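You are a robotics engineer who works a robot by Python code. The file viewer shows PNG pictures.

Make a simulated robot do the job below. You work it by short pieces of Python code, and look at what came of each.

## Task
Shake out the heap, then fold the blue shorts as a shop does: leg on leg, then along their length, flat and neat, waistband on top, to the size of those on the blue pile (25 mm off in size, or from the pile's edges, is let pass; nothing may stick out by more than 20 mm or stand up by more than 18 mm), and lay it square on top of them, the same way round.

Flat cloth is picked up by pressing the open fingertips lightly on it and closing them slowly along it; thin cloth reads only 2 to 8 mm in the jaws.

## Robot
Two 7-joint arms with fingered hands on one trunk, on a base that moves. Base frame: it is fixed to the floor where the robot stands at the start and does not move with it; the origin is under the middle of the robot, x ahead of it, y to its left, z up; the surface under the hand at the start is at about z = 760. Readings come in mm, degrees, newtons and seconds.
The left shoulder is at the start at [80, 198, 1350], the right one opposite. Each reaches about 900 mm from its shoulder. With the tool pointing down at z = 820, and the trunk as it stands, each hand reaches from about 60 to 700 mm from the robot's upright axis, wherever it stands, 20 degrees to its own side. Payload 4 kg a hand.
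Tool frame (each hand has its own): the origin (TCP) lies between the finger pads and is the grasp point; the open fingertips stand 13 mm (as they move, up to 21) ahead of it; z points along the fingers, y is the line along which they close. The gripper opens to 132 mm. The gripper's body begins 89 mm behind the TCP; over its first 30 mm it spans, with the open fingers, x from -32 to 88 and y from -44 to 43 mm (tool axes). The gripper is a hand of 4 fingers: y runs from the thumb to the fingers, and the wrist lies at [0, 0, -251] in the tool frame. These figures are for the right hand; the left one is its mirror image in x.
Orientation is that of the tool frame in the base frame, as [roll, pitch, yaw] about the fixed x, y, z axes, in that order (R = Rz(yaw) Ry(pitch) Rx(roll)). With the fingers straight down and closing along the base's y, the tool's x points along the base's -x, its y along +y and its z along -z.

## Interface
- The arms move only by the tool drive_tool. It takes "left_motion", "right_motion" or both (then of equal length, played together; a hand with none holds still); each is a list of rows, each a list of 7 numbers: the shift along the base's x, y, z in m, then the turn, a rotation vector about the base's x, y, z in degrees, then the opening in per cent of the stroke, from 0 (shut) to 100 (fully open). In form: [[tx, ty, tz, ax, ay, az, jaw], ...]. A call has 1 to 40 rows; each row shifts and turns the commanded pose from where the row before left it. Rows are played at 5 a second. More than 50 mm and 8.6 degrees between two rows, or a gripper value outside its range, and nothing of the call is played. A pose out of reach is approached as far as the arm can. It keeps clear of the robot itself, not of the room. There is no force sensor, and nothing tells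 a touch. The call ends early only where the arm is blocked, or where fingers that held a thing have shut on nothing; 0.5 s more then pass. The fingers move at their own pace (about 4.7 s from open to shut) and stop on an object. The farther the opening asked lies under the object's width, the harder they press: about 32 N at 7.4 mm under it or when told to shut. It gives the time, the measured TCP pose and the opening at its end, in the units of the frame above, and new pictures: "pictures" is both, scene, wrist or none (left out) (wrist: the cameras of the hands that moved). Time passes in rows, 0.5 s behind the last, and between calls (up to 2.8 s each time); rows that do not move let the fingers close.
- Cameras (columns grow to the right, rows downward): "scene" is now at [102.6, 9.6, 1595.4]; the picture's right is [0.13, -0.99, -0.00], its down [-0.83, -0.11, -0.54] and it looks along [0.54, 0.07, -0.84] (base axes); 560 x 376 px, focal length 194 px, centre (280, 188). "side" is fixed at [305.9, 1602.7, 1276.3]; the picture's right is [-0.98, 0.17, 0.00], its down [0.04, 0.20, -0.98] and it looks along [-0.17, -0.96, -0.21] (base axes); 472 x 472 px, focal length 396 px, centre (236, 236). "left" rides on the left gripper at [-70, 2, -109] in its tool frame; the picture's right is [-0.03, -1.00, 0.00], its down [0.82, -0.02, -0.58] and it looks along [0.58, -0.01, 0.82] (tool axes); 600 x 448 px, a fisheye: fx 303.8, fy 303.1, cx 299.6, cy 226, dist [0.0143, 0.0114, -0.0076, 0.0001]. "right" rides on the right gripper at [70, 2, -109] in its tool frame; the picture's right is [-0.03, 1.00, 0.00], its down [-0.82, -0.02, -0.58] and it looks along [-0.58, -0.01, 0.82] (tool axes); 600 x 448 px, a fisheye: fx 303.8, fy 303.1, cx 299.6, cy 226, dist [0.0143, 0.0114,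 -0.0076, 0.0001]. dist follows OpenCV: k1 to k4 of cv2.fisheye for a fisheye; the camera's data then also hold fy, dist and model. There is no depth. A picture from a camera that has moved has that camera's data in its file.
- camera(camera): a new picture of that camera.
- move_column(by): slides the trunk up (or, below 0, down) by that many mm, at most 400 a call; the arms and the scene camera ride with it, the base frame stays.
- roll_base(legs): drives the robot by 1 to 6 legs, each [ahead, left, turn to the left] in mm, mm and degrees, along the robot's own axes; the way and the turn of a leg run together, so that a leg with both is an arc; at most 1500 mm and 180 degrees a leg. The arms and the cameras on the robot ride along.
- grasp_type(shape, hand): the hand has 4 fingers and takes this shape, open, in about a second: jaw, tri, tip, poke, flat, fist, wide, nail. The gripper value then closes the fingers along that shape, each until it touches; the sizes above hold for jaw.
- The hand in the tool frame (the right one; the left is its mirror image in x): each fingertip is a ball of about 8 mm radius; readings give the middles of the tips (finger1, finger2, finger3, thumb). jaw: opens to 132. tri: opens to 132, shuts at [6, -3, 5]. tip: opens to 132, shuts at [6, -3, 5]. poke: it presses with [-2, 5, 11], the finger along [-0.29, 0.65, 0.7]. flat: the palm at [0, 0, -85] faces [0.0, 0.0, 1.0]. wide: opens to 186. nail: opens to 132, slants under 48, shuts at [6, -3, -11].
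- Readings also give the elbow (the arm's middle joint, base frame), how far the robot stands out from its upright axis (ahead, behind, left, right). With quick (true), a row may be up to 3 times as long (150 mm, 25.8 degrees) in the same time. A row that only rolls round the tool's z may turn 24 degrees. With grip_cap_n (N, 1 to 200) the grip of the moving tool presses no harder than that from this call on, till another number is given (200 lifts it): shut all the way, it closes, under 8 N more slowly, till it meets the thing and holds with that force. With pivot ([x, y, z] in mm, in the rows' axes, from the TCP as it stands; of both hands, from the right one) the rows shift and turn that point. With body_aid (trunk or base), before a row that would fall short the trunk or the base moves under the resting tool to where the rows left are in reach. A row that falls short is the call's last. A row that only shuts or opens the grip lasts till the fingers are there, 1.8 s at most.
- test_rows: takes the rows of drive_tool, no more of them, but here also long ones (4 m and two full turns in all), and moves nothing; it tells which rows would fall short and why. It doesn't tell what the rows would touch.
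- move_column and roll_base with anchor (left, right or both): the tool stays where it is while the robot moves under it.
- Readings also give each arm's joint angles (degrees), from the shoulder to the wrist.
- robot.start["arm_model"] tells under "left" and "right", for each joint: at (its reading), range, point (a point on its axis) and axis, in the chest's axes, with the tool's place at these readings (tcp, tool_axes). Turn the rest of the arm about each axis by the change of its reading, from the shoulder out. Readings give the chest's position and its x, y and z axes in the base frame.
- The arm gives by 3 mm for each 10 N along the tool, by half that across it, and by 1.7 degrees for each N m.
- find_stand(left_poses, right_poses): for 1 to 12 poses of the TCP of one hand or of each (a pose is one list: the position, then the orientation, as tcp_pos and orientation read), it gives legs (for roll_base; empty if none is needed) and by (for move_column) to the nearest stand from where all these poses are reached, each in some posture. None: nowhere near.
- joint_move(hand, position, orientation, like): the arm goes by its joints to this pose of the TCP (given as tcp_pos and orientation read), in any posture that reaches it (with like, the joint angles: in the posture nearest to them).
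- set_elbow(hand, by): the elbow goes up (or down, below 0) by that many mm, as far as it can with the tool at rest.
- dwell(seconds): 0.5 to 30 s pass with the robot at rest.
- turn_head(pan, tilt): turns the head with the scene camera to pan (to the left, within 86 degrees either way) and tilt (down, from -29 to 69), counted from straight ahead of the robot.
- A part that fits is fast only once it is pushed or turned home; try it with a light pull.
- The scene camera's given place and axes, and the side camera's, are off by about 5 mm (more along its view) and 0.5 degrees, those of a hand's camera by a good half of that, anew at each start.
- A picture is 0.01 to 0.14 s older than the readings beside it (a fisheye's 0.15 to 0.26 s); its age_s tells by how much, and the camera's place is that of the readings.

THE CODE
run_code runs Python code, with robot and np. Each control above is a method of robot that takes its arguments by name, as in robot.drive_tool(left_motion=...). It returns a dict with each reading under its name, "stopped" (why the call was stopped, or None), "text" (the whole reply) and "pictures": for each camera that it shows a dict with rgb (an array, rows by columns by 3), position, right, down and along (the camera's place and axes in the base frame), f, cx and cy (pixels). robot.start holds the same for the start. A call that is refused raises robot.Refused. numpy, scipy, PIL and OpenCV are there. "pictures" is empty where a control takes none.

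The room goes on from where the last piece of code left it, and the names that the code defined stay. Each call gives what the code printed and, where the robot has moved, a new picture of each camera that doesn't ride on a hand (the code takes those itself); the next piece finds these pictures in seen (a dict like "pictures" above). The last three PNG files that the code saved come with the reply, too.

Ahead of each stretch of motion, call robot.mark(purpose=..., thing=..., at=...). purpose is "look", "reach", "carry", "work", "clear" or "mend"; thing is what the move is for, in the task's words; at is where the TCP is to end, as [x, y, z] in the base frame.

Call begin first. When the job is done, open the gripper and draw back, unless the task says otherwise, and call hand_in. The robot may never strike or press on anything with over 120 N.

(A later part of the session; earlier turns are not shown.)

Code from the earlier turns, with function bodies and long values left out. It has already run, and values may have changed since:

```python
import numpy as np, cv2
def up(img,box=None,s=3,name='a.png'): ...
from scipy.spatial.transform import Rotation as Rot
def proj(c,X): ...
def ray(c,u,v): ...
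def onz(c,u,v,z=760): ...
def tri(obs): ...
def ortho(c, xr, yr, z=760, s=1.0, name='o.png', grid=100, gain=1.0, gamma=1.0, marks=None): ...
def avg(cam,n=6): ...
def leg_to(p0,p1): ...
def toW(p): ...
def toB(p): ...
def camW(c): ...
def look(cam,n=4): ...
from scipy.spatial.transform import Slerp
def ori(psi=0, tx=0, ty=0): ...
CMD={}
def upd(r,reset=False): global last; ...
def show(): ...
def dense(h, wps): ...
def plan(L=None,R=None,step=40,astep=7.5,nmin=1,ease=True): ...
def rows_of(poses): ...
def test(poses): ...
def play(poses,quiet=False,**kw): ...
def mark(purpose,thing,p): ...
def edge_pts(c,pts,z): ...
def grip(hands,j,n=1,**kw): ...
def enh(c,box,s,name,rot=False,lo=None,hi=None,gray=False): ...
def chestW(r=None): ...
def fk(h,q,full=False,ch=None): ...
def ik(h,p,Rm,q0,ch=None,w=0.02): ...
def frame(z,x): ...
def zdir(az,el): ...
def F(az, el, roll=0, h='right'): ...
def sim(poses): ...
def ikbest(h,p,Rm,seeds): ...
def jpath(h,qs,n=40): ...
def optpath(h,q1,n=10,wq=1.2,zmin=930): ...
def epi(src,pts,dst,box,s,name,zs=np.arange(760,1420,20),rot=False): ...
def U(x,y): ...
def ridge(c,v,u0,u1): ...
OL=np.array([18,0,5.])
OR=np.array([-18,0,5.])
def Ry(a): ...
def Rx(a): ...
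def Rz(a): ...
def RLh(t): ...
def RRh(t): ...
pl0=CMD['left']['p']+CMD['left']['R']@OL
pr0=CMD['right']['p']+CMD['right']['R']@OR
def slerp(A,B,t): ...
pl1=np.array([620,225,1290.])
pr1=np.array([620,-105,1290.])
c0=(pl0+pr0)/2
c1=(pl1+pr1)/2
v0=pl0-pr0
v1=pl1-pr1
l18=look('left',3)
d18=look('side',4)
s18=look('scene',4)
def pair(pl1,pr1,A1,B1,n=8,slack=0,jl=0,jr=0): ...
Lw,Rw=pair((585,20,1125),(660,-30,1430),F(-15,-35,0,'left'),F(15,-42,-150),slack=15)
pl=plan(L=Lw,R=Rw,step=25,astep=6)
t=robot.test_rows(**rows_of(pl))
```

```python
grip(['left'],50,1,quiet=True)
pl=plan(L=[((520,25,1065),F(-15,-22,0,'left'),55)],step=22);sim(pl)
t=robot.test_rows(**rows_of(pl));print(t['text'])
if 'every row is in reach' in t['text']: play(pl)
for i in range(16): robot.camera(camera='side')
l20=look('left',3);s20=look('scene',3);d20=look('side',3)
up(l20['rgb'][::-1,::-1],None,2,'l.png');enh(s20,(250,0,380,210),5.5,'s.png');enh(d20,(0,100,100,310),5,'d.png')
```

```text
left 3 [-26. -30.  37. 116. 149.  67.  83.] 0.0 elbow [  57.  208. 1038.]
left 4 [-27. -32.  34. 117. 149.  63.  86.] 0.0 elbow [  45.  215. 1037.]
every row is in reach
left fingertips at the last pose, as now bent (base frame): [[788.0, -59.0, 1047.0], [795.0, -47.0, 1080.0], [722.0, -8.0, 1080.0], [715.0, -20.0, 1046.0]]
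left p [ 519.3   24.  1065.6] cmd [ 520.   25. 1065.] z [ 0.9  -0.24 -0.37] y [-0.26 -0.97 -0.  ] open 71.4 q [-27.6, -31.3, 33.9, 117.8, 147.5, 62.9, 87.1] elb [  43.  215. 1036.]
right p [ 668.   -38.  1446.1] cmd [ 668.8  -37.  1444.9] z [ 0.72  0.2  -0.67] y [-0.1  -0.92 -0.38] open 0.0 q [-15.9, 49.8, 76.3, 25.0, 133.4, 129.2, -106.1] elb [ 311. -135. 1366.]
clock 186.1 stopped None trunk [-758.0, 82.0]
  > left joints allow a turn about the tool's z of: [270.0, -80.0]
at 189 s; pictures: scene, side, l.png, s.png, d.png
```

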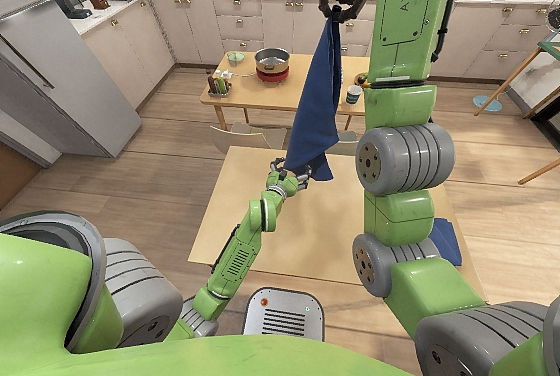

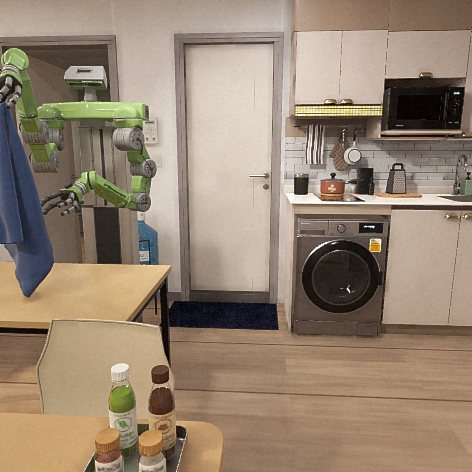

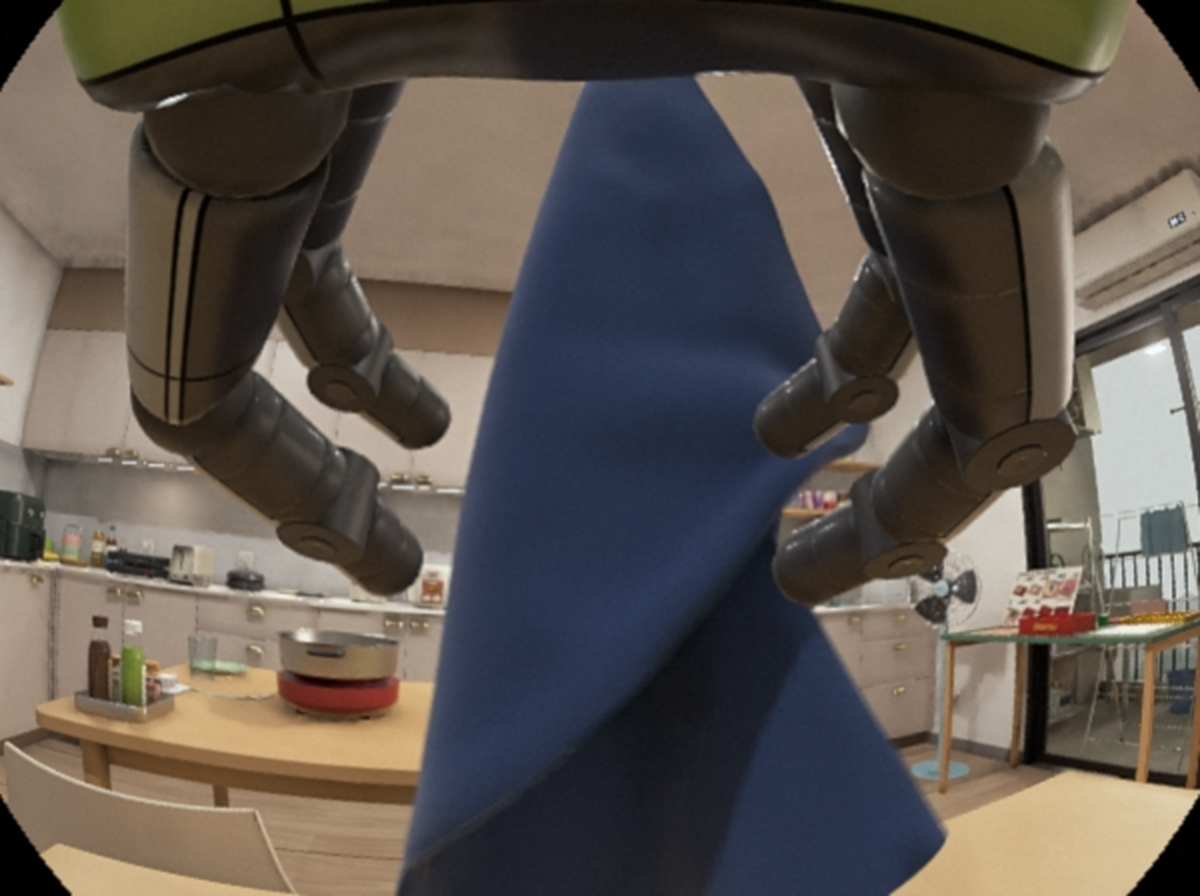

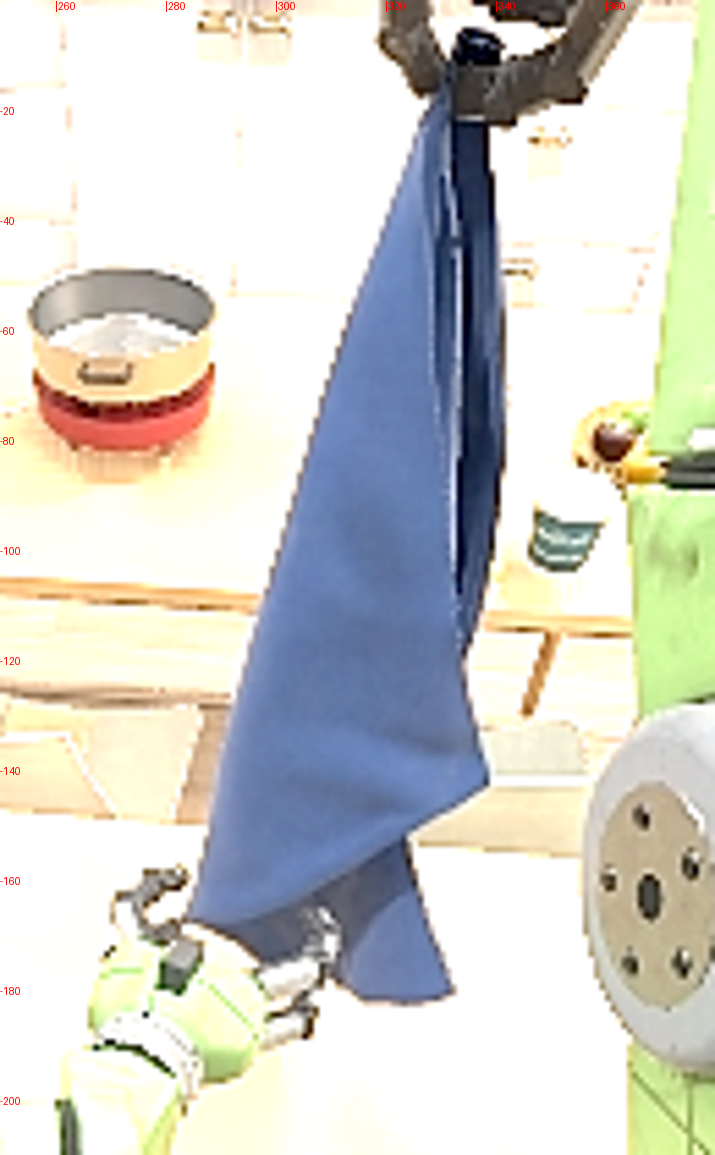

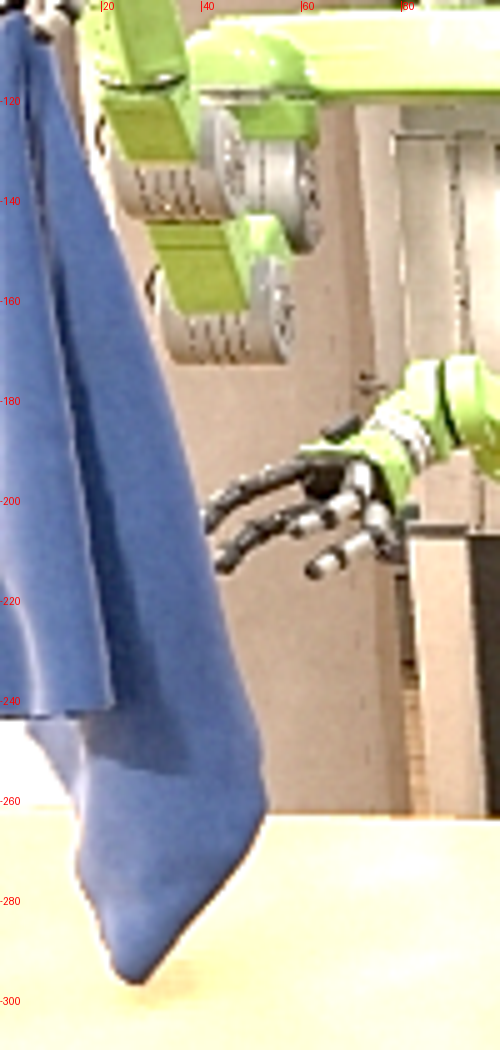

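```python
print('W1',tri([(l20,168,226),(s20,339,142)]))
B=F(15,-45,-65);pT=np.array([665,-20,1440.])-B@OR
pl=plan(R=[(pT,B,0)],astep=5.5);sim(pl)
t=robot.test_rows(**rows_of(pl));print(t['text'])
if 'every row is in reach' in t['text']: play(pl)
for i in range(20): robot.camera(camera='side')
l21=look('left',3);s21=look('scene',3);d21=look('side',3)
up(l21['rgb'][::-1,::-1],None,2,'l.png');enh(s21,(250,0,380,210),5.5,'s.png');enh(d21,(0,100,100,310),5,'d.png')
```

```text
W1 (array([ 629.31360398, -136.37854499, 1108.27513685]), [np.float64(0.9058569629779611), np.float64(0.905856962977945)])
right 3 [-16.  50.  74.  28. 131. 131. -89.] 0.0 elbow [ 318. -132. 1362.]
right 7 [-17.  51.  71.  31. 128. 135. -70.] 0.0 elbow [ 323. -130. 1360.]
right 11 [-17.  52.  68.  34. 126. 138. -51.] 0.0 elbow [ 328. -128. 1357.]
right 15 [-16.  53.  66.  37. 124. 142. -33.] 0.0 elbow [ 334. -128. 1354.]
right 16 [-16.  53.  65.  38. 123. 143. -31.] 0.0 elbow [ 335. -128. 1354.]
every row is in reach
right fingertips at the last pose, as now bent (base frame): [[861.0, 80.0, 1426.0], [828.0, 90.0, 1438.0], [835.0, 100.0, 1448.0], [864.0, 84.0, 1432.0]]
left p [ 519.3   24.2 1064.8] cmd [ 520.   25. 1065.] z [ 0.9  -0.24 -0.37] y [-0.26 -0.97 -0.  ] open 71.4 q [-27.6, -31.3, 33.9, 117.8, 147.5, 62.8, 87.0] elb [  42.  216. 1036.]
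right p [ 659.9  -37.9 1439.6] cmd [ 660.6  -38.1 1438.2] z [ 0.69  0.18 -0.71] y [-0.73  0.24 -0.64] open 0.0 q [-16.5, 52.6, 65.3, 38.0, 122.4, 143.5, -31.4] elb [ 332. -127. 1354.]
clock 195.3 stopped None trunk [-758.0, 82.0]
  > right joints allow a turn about the tool's z of: [220.0, -150.0]
at 198 s; pictures: scene, side, l.png, s.png, d.png
```

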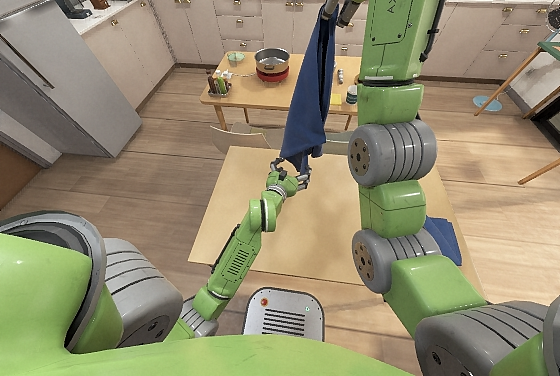

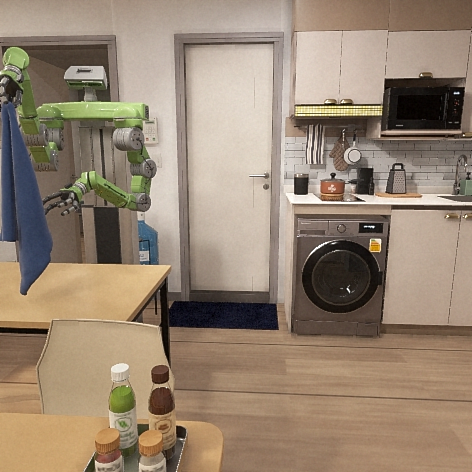

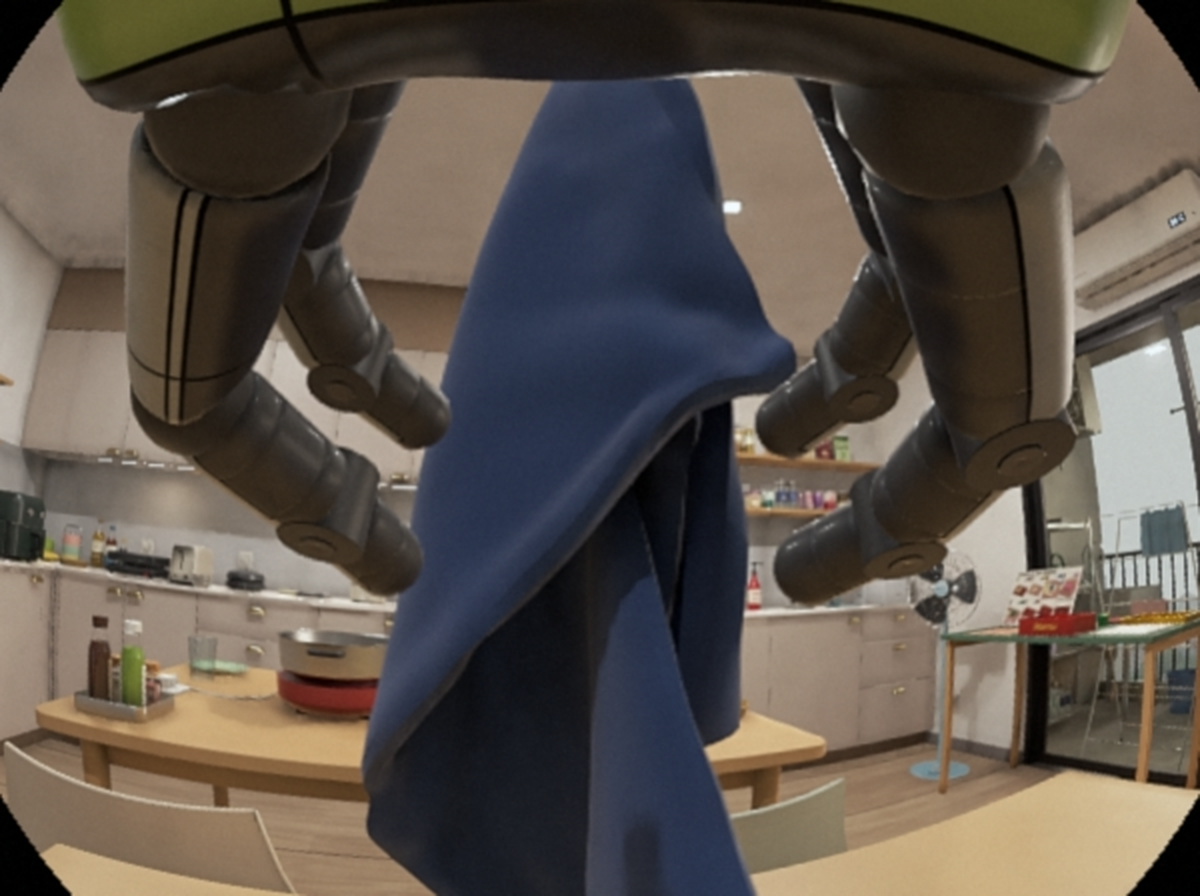

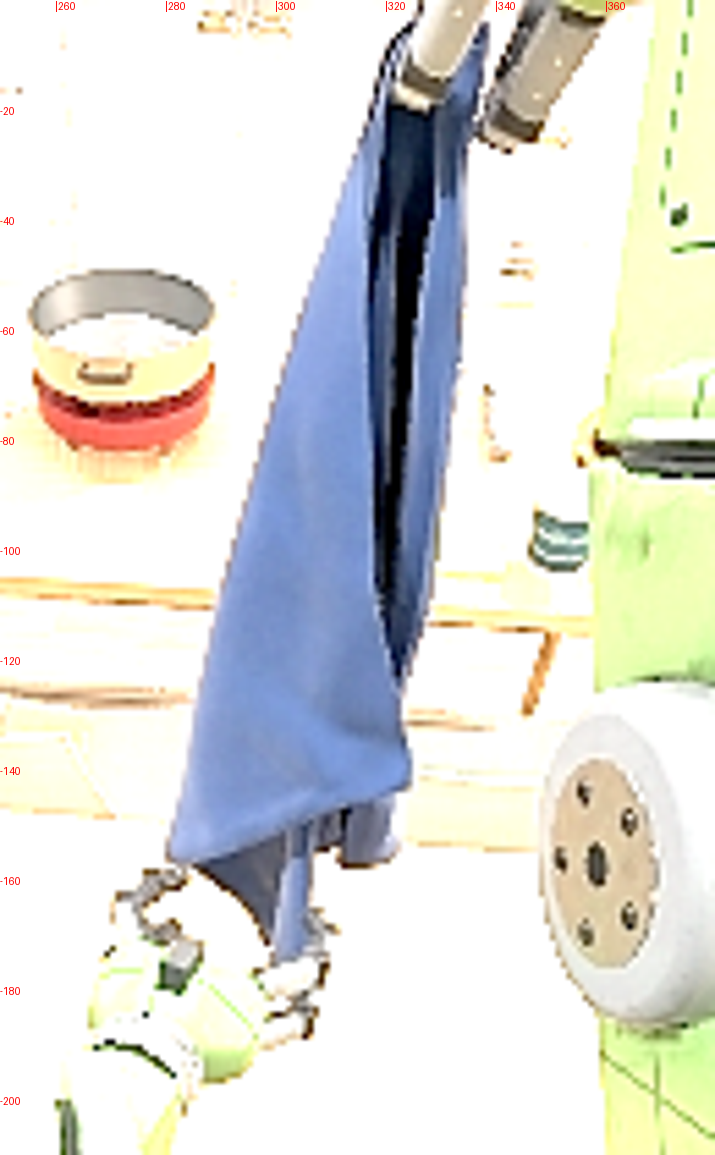

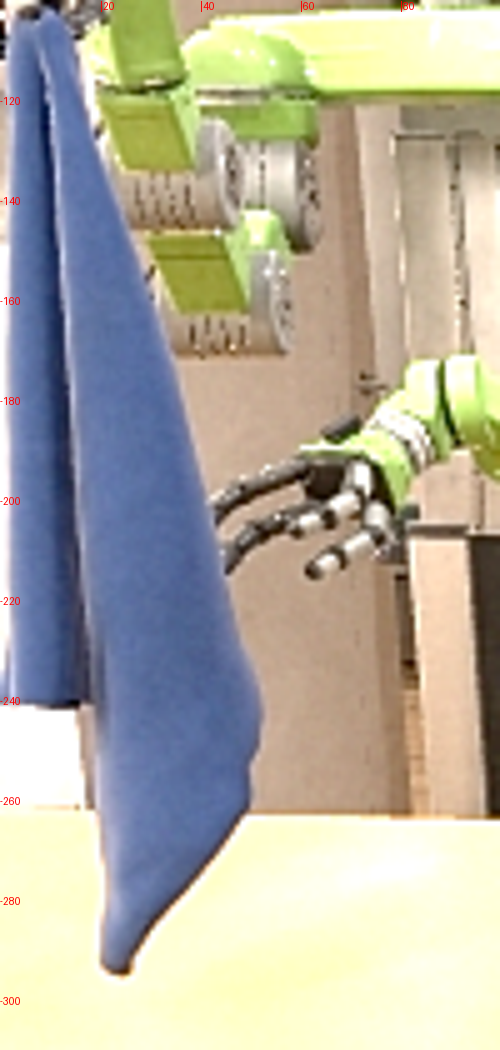

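```python
print('W1',tri([(l21,203,268),(s21,324,142)]),'pleat',tri([(l21,417,55),(s21,281,156)]))
B=F(-28,-50,-30);pT=np.array([665,-30,1425.])-B@OR
pl=plan(R=[(pT,B,0)],astep=5.5);sim(pl)
t=robot.test_rows(**rows_of(pl));print(t['text'])
if 'every row is in reach' in t['text']: 
    play(pl)
    for i in range(20): robot.camera(camera='side')
    l21=look('left',3);s21=look('scene',3);d21=look('side',3)
    up(l21['rgb'][::-1,::-1],None,2,'l.png');enh(s21,(250,0,380,210),5.5,'s.png');enh(d21,(0,100,100,310),5,'d.png')
```

```text
W1 (array([ 597.84337862,  -78.50820466, 1132.54463329]), [np.float64(0.483295130471709), np.float64(0.4832951304716883)]) pleat (array([694.84116547,  85.10111791, 935.21858153]), [np.float64(8.717664687828462), np.float64(8.717664687828464)])
right 3 [-21.  52.  64.  40. 111. 144. -16.] 0.0 elbow [ 330. -105. 1347.]
right 7 [-26.  54.  61.  38.  97. 146.   1.] 0.0 elbow [ 326.  -82. 1351.]
right 11 [-29.  60.  56.  33.  84. 151.  17.] 0.0 elbow [ 326.  -64. 1366.]
right 14 [-30.  65.  52.  28.  76. 155.  26.] 0.0 elbow [ 328.  -57. 1382.]
every row is in reach
right fingertips at the last pose, as now bent (base frame): [[833.0, 63.0, 1403.0], [836.0, 92.0, 1424.0], [850.0, 88.0, 1429.0], [840.0, 60.0, 1407.0]]
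left p [ 519.    24.6 1064.7] cmd [ 520.   25. 1065.] z [ 0.9  -0.24 -0.37] y [-0.26 -0.97 -0.  ] open 71.4 q [-27.6, -31.2, 33.5, 117.9, 147.5, 62.7, 87.1] elb [  42.  216. 1037.]
right p [ 646.1  -30.9 1420. ] cmd [ 647.4  -30.8 1418.8] z [ 0.56 -0.31 -0.77] y [ 0.07  0.94 -0.32] open 0.0 q [-30.6, 64.7, 54.3, 25.3, 77.3, 154.3, 27.8] elb [ 321.  -59. 1388.]
clock 203.8 stopped None trunk [-758.0, 82.0]
  > right joints allow a turn about the tool's z of: [150.0, -210.0]
at 207 s; pictures: scene, side, l.png, s.png, d.png
```

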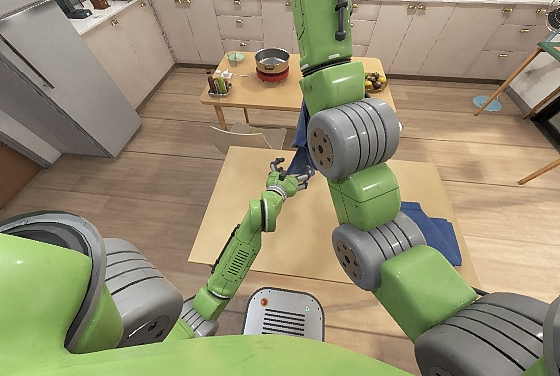

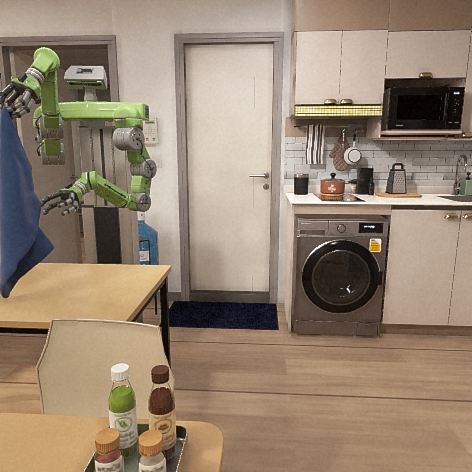

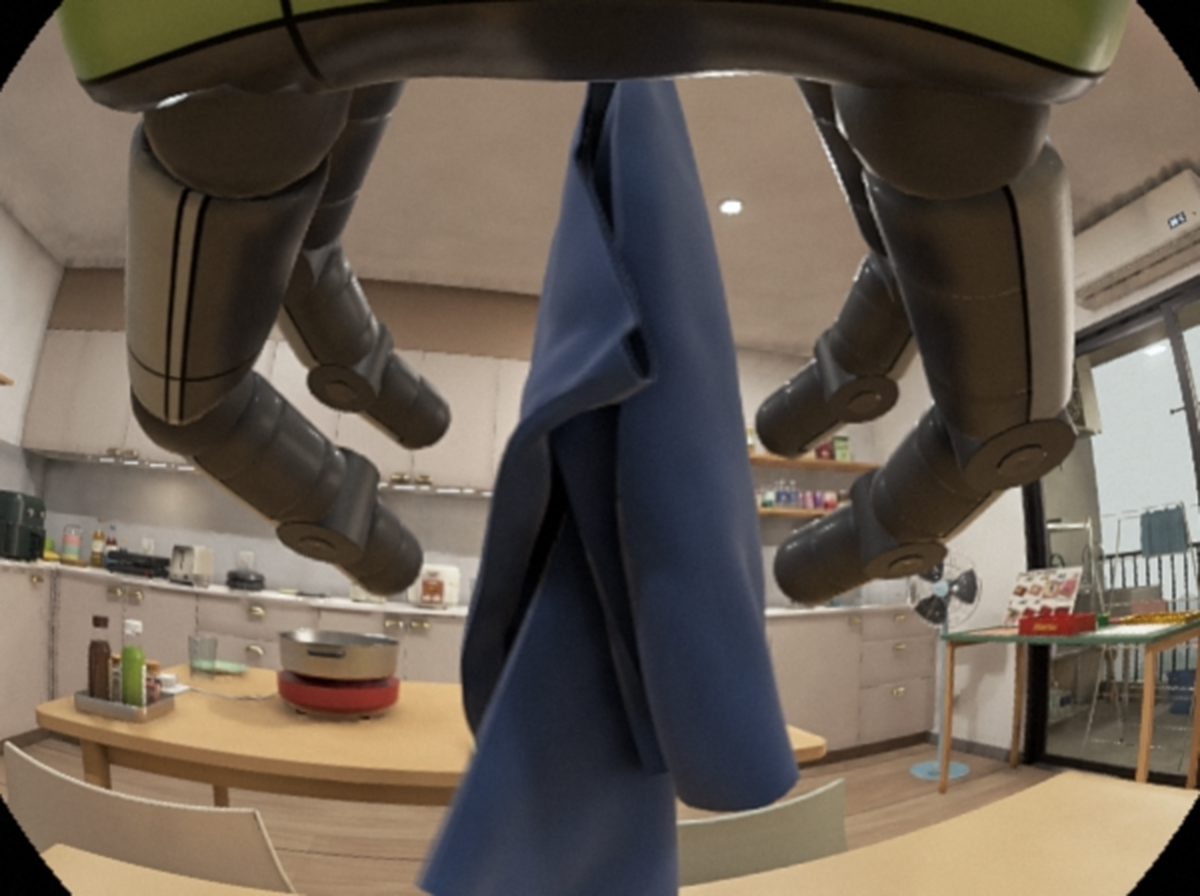

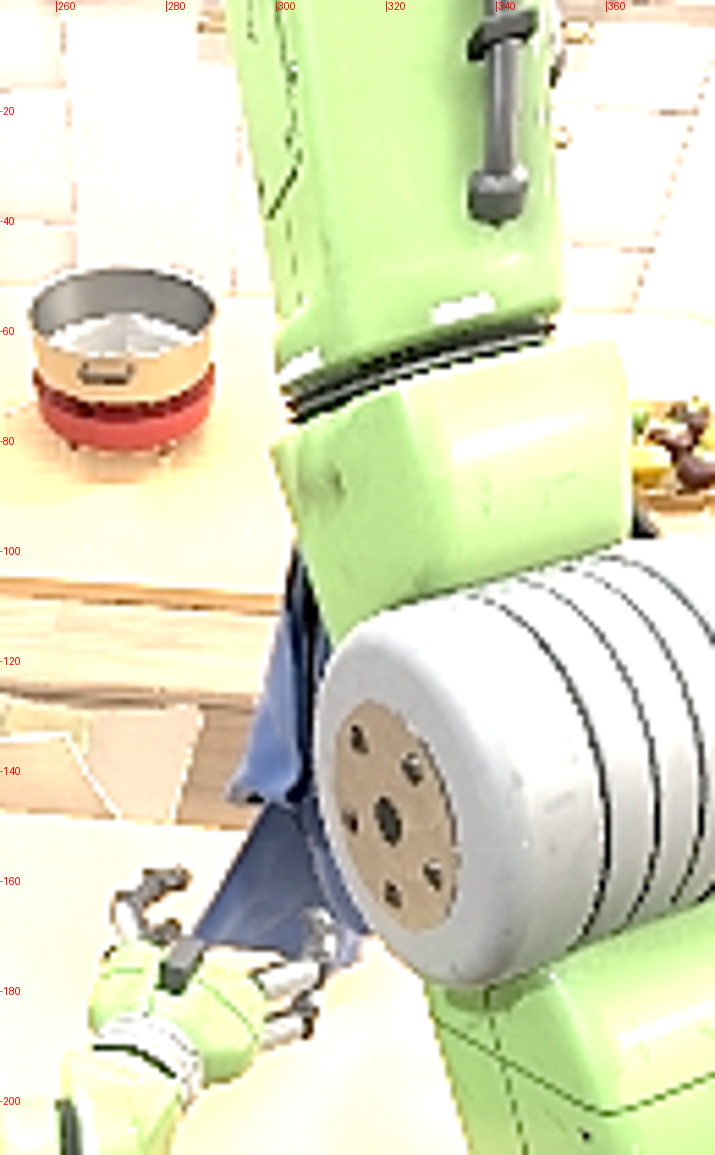

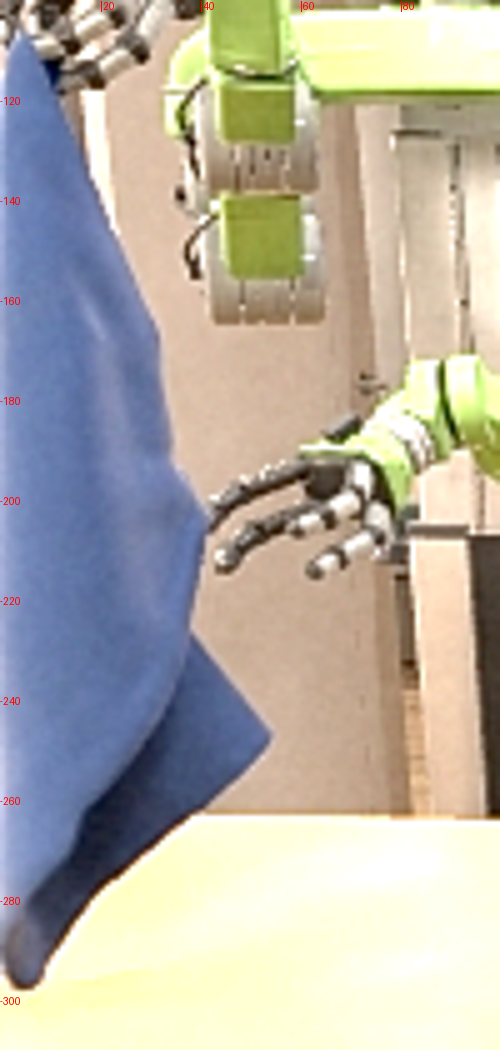

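```python
l22=look('left',5);s22=look('scene',5)
enh(l22,(220,170,370,400),5,'l.png',rot=True);enh(s22,(280,95,320,180),13,'s.png')
print('W1',tri([(l22,275,260),(s22,303.5,145)]),'kink',tri([(l22,338,238),(s22,291.5,144)]),tri([(l22,338,238),(d21,41,203)]))
```

```text
W1 (array([ 593.16397252,  -12.0608505 , 1115.89400667]), [np.float64(0.1825657008488324), np.float64(0.1825657008487642)]) kink (array([ 609.53488869,   30.41495046, 1099.69941974]), [np.float64(0.8337923336248556), np.float64(0.8337923336248351)]) (array([ 597.39673883,   32.154344  , 1093.60643724]), [np.float64(2.7811713148433337), np.float64(2.7811713148431925)])
at 210 s; pictures: l.png, s.png
```

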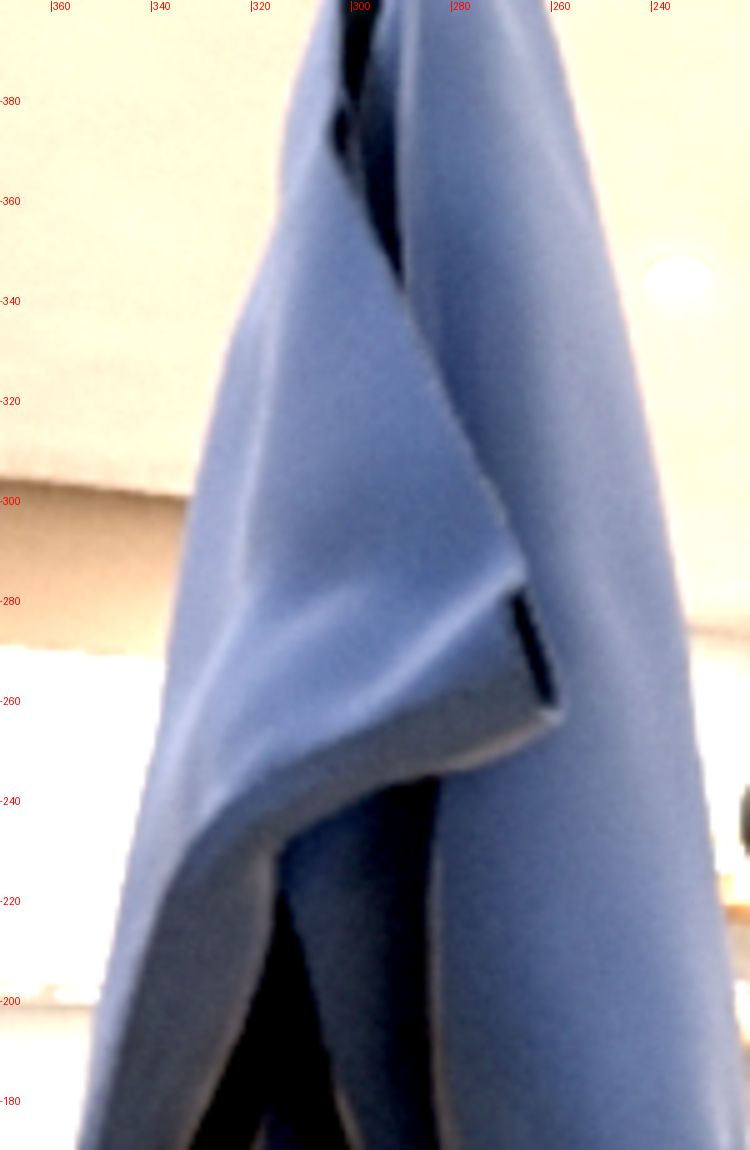

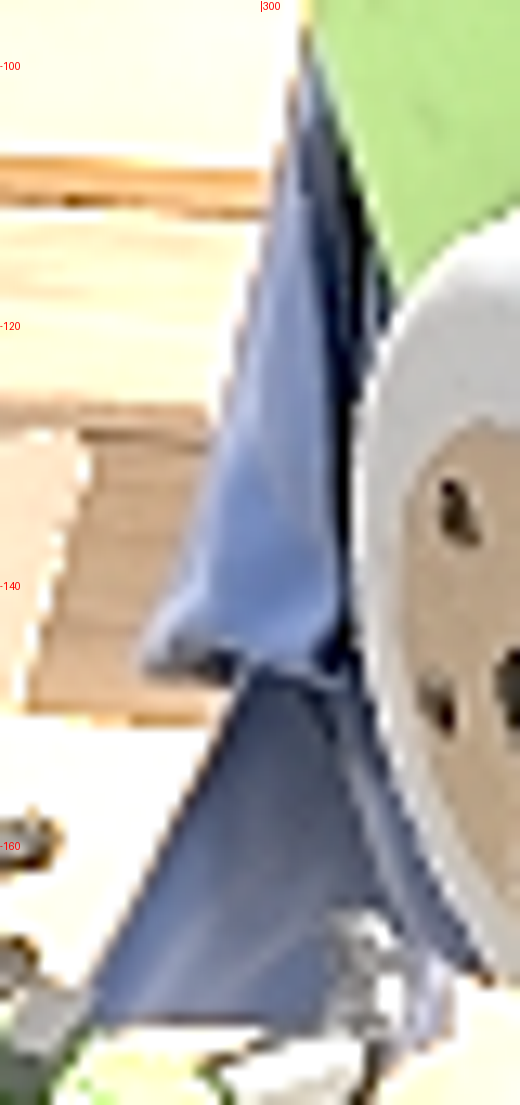

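```python
ims=[]
for k in range(8):
    for i in range(3): robot.camera(camera='side')
    rr=robot.camera(camera='left'); ims.append(rr['pictures']['left']['rgb'][100:400,210:380][::-1,::-1]); print(rr.get('clock'),end=' ')
up((255*(np.hstack(ims)/255.)**.6).astype(np.uint8),None,1.2,'l.png')
```

```text
None None None None None None None None
at 215 s; pictures: l.png
```

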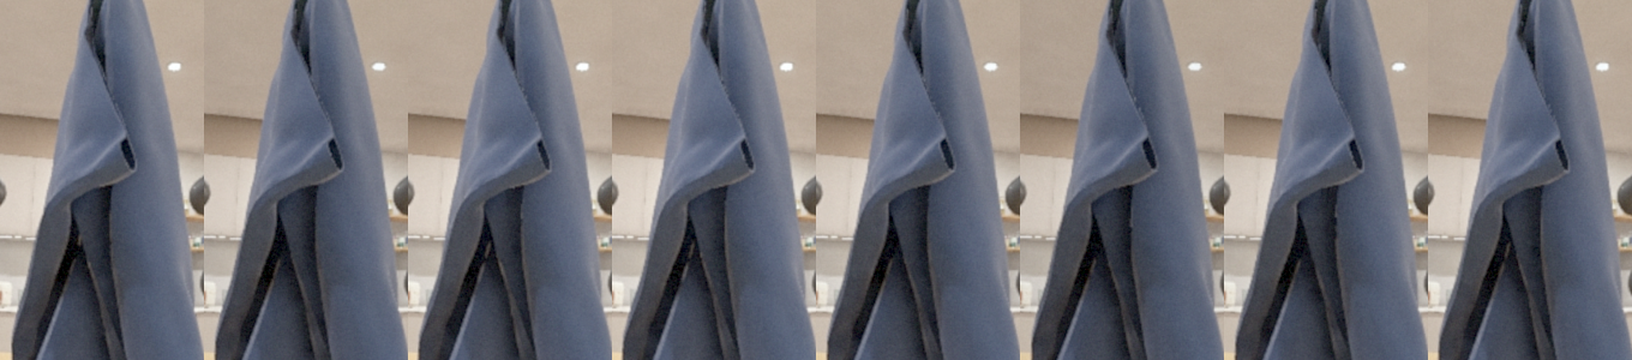

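```python
l22=look('left',4);s22=look('scene',4)
pl=plan(L=[((535,-38,1105),F(18,-18,0,'left'),48)],step=22,astep=6);sim(pl)
t=robot.test_rows(**rows_of(pl));print(t['text'])
if 'every row is in reach' in t['text']: 
    play(pl)
    for i in range(4): robot.camera(camera='side')
    l23=look('left',4)
    up(l23['rgb'][::-1,::-1],None,2,'l0.png');enh(l22,(220,170,370,400),5,'l1.png',rot=True);enh(l23,(220,130,390,360),5,'l2.png',rot=True)
```

```text
left 3 [-47. -18.  35. 106. 104.  86. 108.] 0.0 elbow [ 105.  172. 1036.]
left 6 [-53.  -4.  35.  92.  83. 102. 112.] 0.0 elbow [ 143.  112. 1052.]
every row is in reach
left fingertips at the last pose, as now bent (base frame): [[861.0, -35.0, 1087.0], [860.0, -24.0, 1121.0], [773.0, -31.0, 1121.0], [774.0, -42.0, 1086.0]]
left p [ 534.3  -40.2 1104.9] cmd [ 535.  -38. 1105.] z [ 0.9  0.3 -0.3] y [ 0.31 -0.95  0.  ] open 63.0 q [-53.8, -4.6, 35.1, 91.2, 82.1, 102.7, 112.7] elb [ 141.  111. 1053.]
right p [ 646.5  -32.4 1419.8] cmd [ 647.4  -30.8 1418.8] z [ 0.56 -0.3  -0.77] y [ 0.07  0.94 -0.32] open 0.0 q [-30.6, 64.6, 54.4, 25.3, 77.2, 154.4, 27.7] elb [ 320.  -59. 1388.]
clock 220.3 stopped None trunk [-758.0, 82.0]
  > left joints allow a turn about the tool's z of: [310.0, -60.0]
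at 221 s; pictures: scene, side, l0.png, l1.png, l2.png
```

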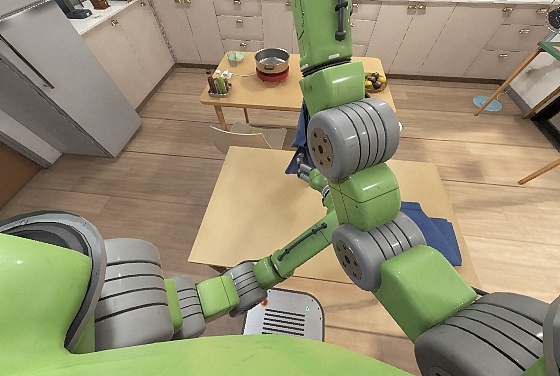

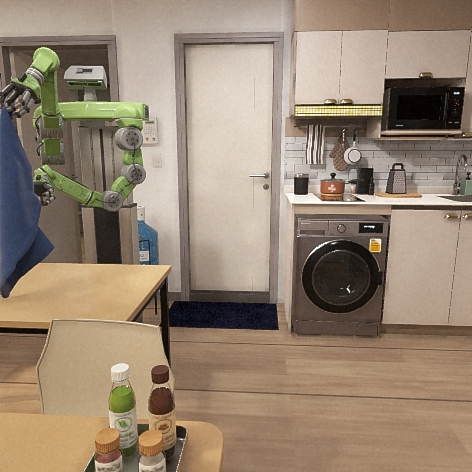

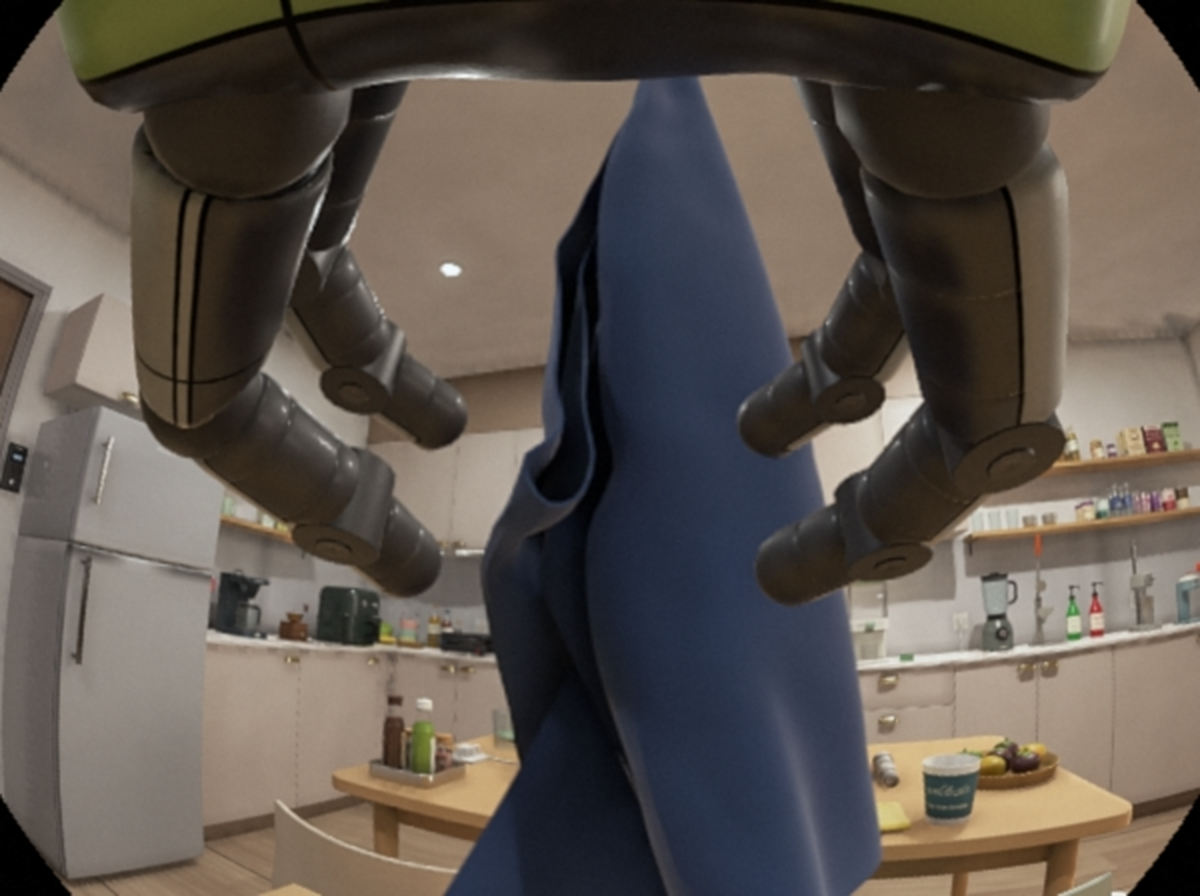

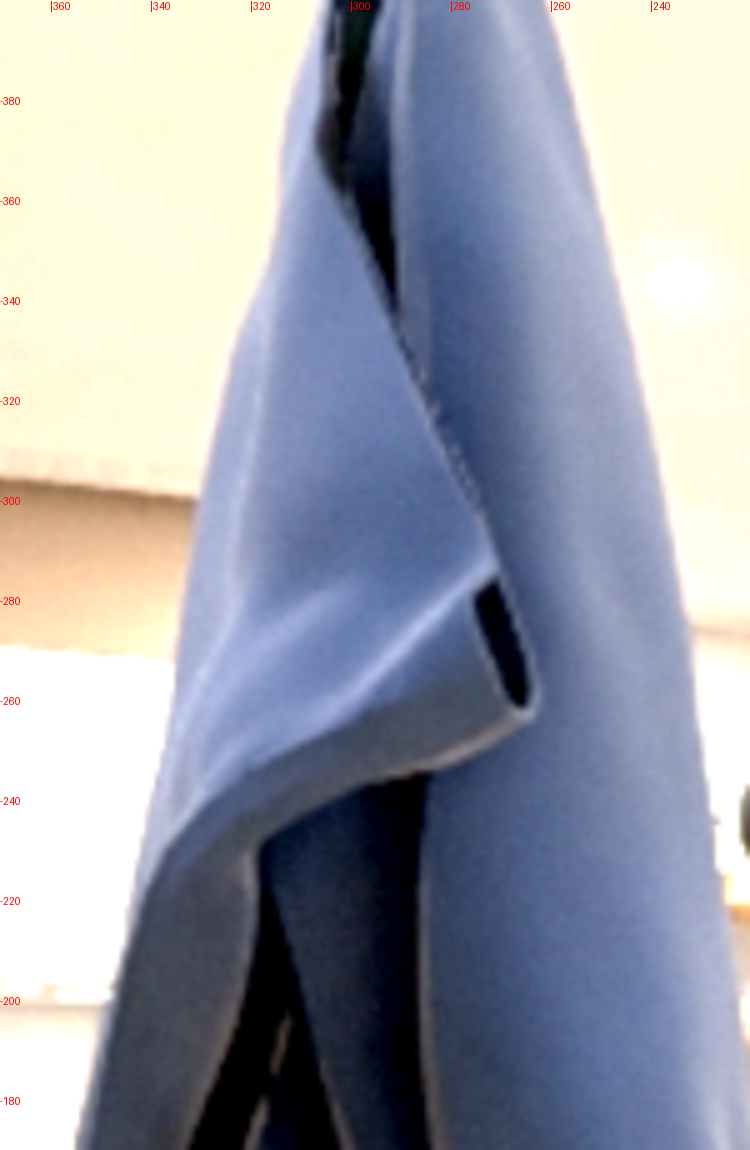

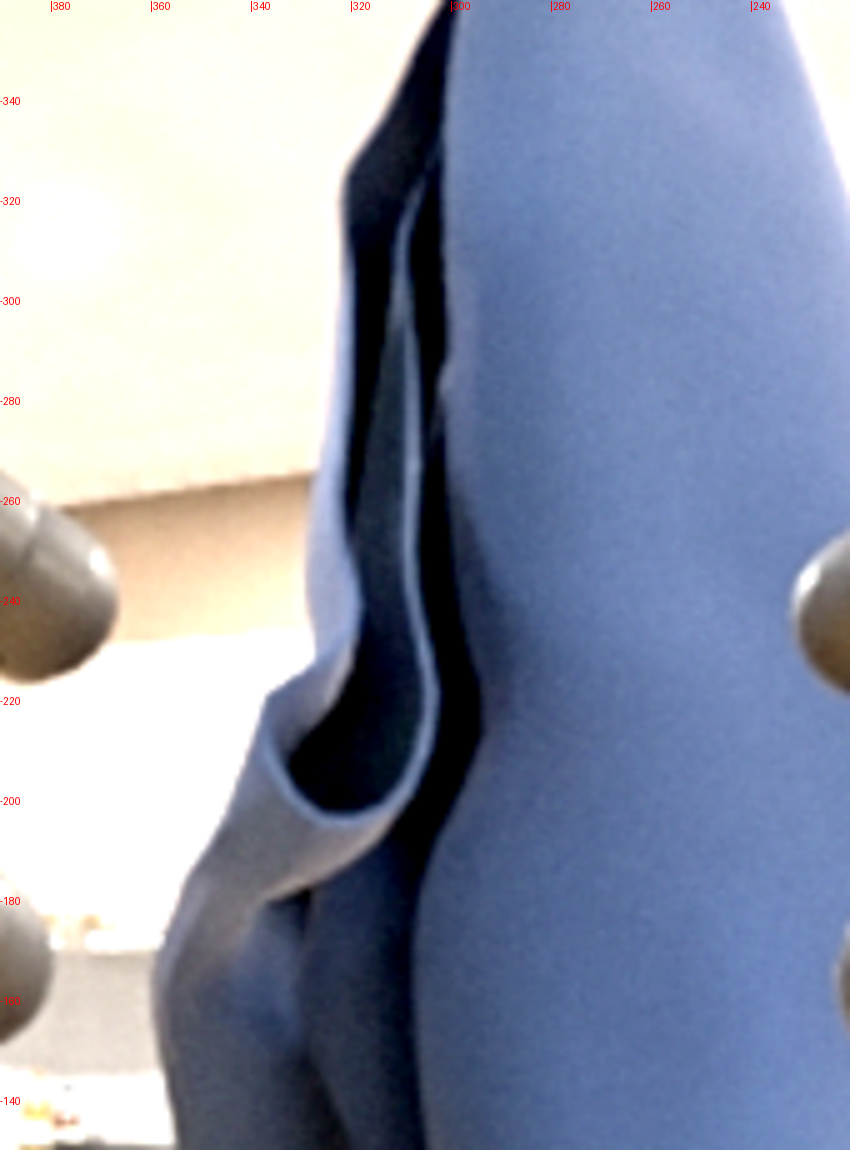

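```python
print('bottom',tri([(l22,265,257),(l23,321,196)]))
print('left lip',tri([(l22,276,281),(l23,337,219)]))
print('upper left',tri([(l22,307,371),(l23,322,322)]))
print('lip top',tri([(l22,272,291),(l23,318,239)]))
print('side seam kink',tri([(l22,341,225),(l23,360,165)]))
# leg's left silhouette: cross the two view planes at several heights
def cross_at(z,c1,p1,c2,p2):
    out=[]
    for c,ps in ((c1,p1),(c2,p2)):
        a,b=[ray(c,*p) for p in ps]; n=np.cross(a,b); out.append((n,n@c['position']))
    A=np.array([o[0][:2] for o in out]);b=np.array([o[1]-o[0][2]*z for o in out]); return np.linalg.solve(A,b).round()
for z in (1080,1110,1140): print(z,'left sil',cross_at(z,l22,[(286,200),(291,360)],l23,[(307,170),(301,300)]),'right sil',cross_at(z,l22,[(226,200),(245,340)],l23,[(178,170),(212,290)]))
```

```text
bottom (array([ 574.23673444,  -12.4446054 , 1107.40432428]), [np.float64(0.009544714655130869), np.float64(0.009544714655210377)])
left lip (array([ 569.72422128,   -3.30196063, 1121.1738072 ]), [np.float64(0.4972203093910539), np.float64(0.497220309391254)])
upper left (array([ 612.03108871,   11.19771731, 1227.95216564]), [np.float64(1.7740557649882438), np.float64(1.7740557649881488)])
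lip top (array([ 581.38649591,  -10.31076779, 1136.06699618]), [np.float64(0.5732082807890767), np.float64(0.5732082807890565)])
side seam kink (array([ 611.07176173,   33.01135401, 1091.72926656]), [np.float64(1.5294973243541083), np.float64(1.529497324354052)])
1080 left sil [609.  -8.] right sil [ 693. -104.]
1110 left sil [612.  -8.] right sil [686. -98.]
1140 left sil [614.  -8.] right sil [680. -92.]
at 221 s; pictures: none, as the robot has not moved
```

```python
RT=F(17,-20,0,'left');pT=np.array([587,-4,1123.])-RT@OL;print(pT)
pl=plan(L=[(pT+[-22,-7,0],RT,38),(pT,RT,36)],step=18);pl['left']+=[(pT,RT,0)]*2
t=robot.test_rows(**rows_of(pl));print(t['text'])
if 'every row is in reach' in t['text']: 
    play(pl)
    l24=look('left',4)
    up(l24['rgb'][::-1,::-1],None,2,'l0.png');enh(l24,(220,130,390,360),5,'l2.png',rot=True)
```

```text
[ 576.61947857   -7.17364389 1107.79563354]
every row is in reach
left fingertips at the last pose, as now bent (base frame): [[837.0, 11.0, 1089.0], [837.0, 23.0, 1123.0], [758.0, 18.0, 1123.0], [758.0, 6.0, 1088.0]]
left p [ 575.7   -7.7 1108.2] cmd [ 576.6   -7.2 1107.8] z [ 0.9   0.28 -0.34] y [ 0.3  -0.95  0.  ] open 0.0 q [-45.3, -3.9, 35.3, 92.3, 92.4, 96.2, 110.0] elb [ 156.  118. 1055.]
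right p [ 646.4  -31.7 1419.9] cmd [ 647.4  -30.8 1418.8] z [ 0.56 -0.31 -0.77] y [ 0.07  0.94 -0.32] open 0.0 q [-30.6, 64.6, 54.5, 25.3, 77.2, 154.4, 27.7] elb [ 320.  -59. 1388.]
clock 227.1 stopped None trunk [-758.0, 82.0]
  > left joints allow a turn about the tool's z of: [300.0, -60.0]
at 228 s; pictures: scene, side, l0.png, l2.png
```

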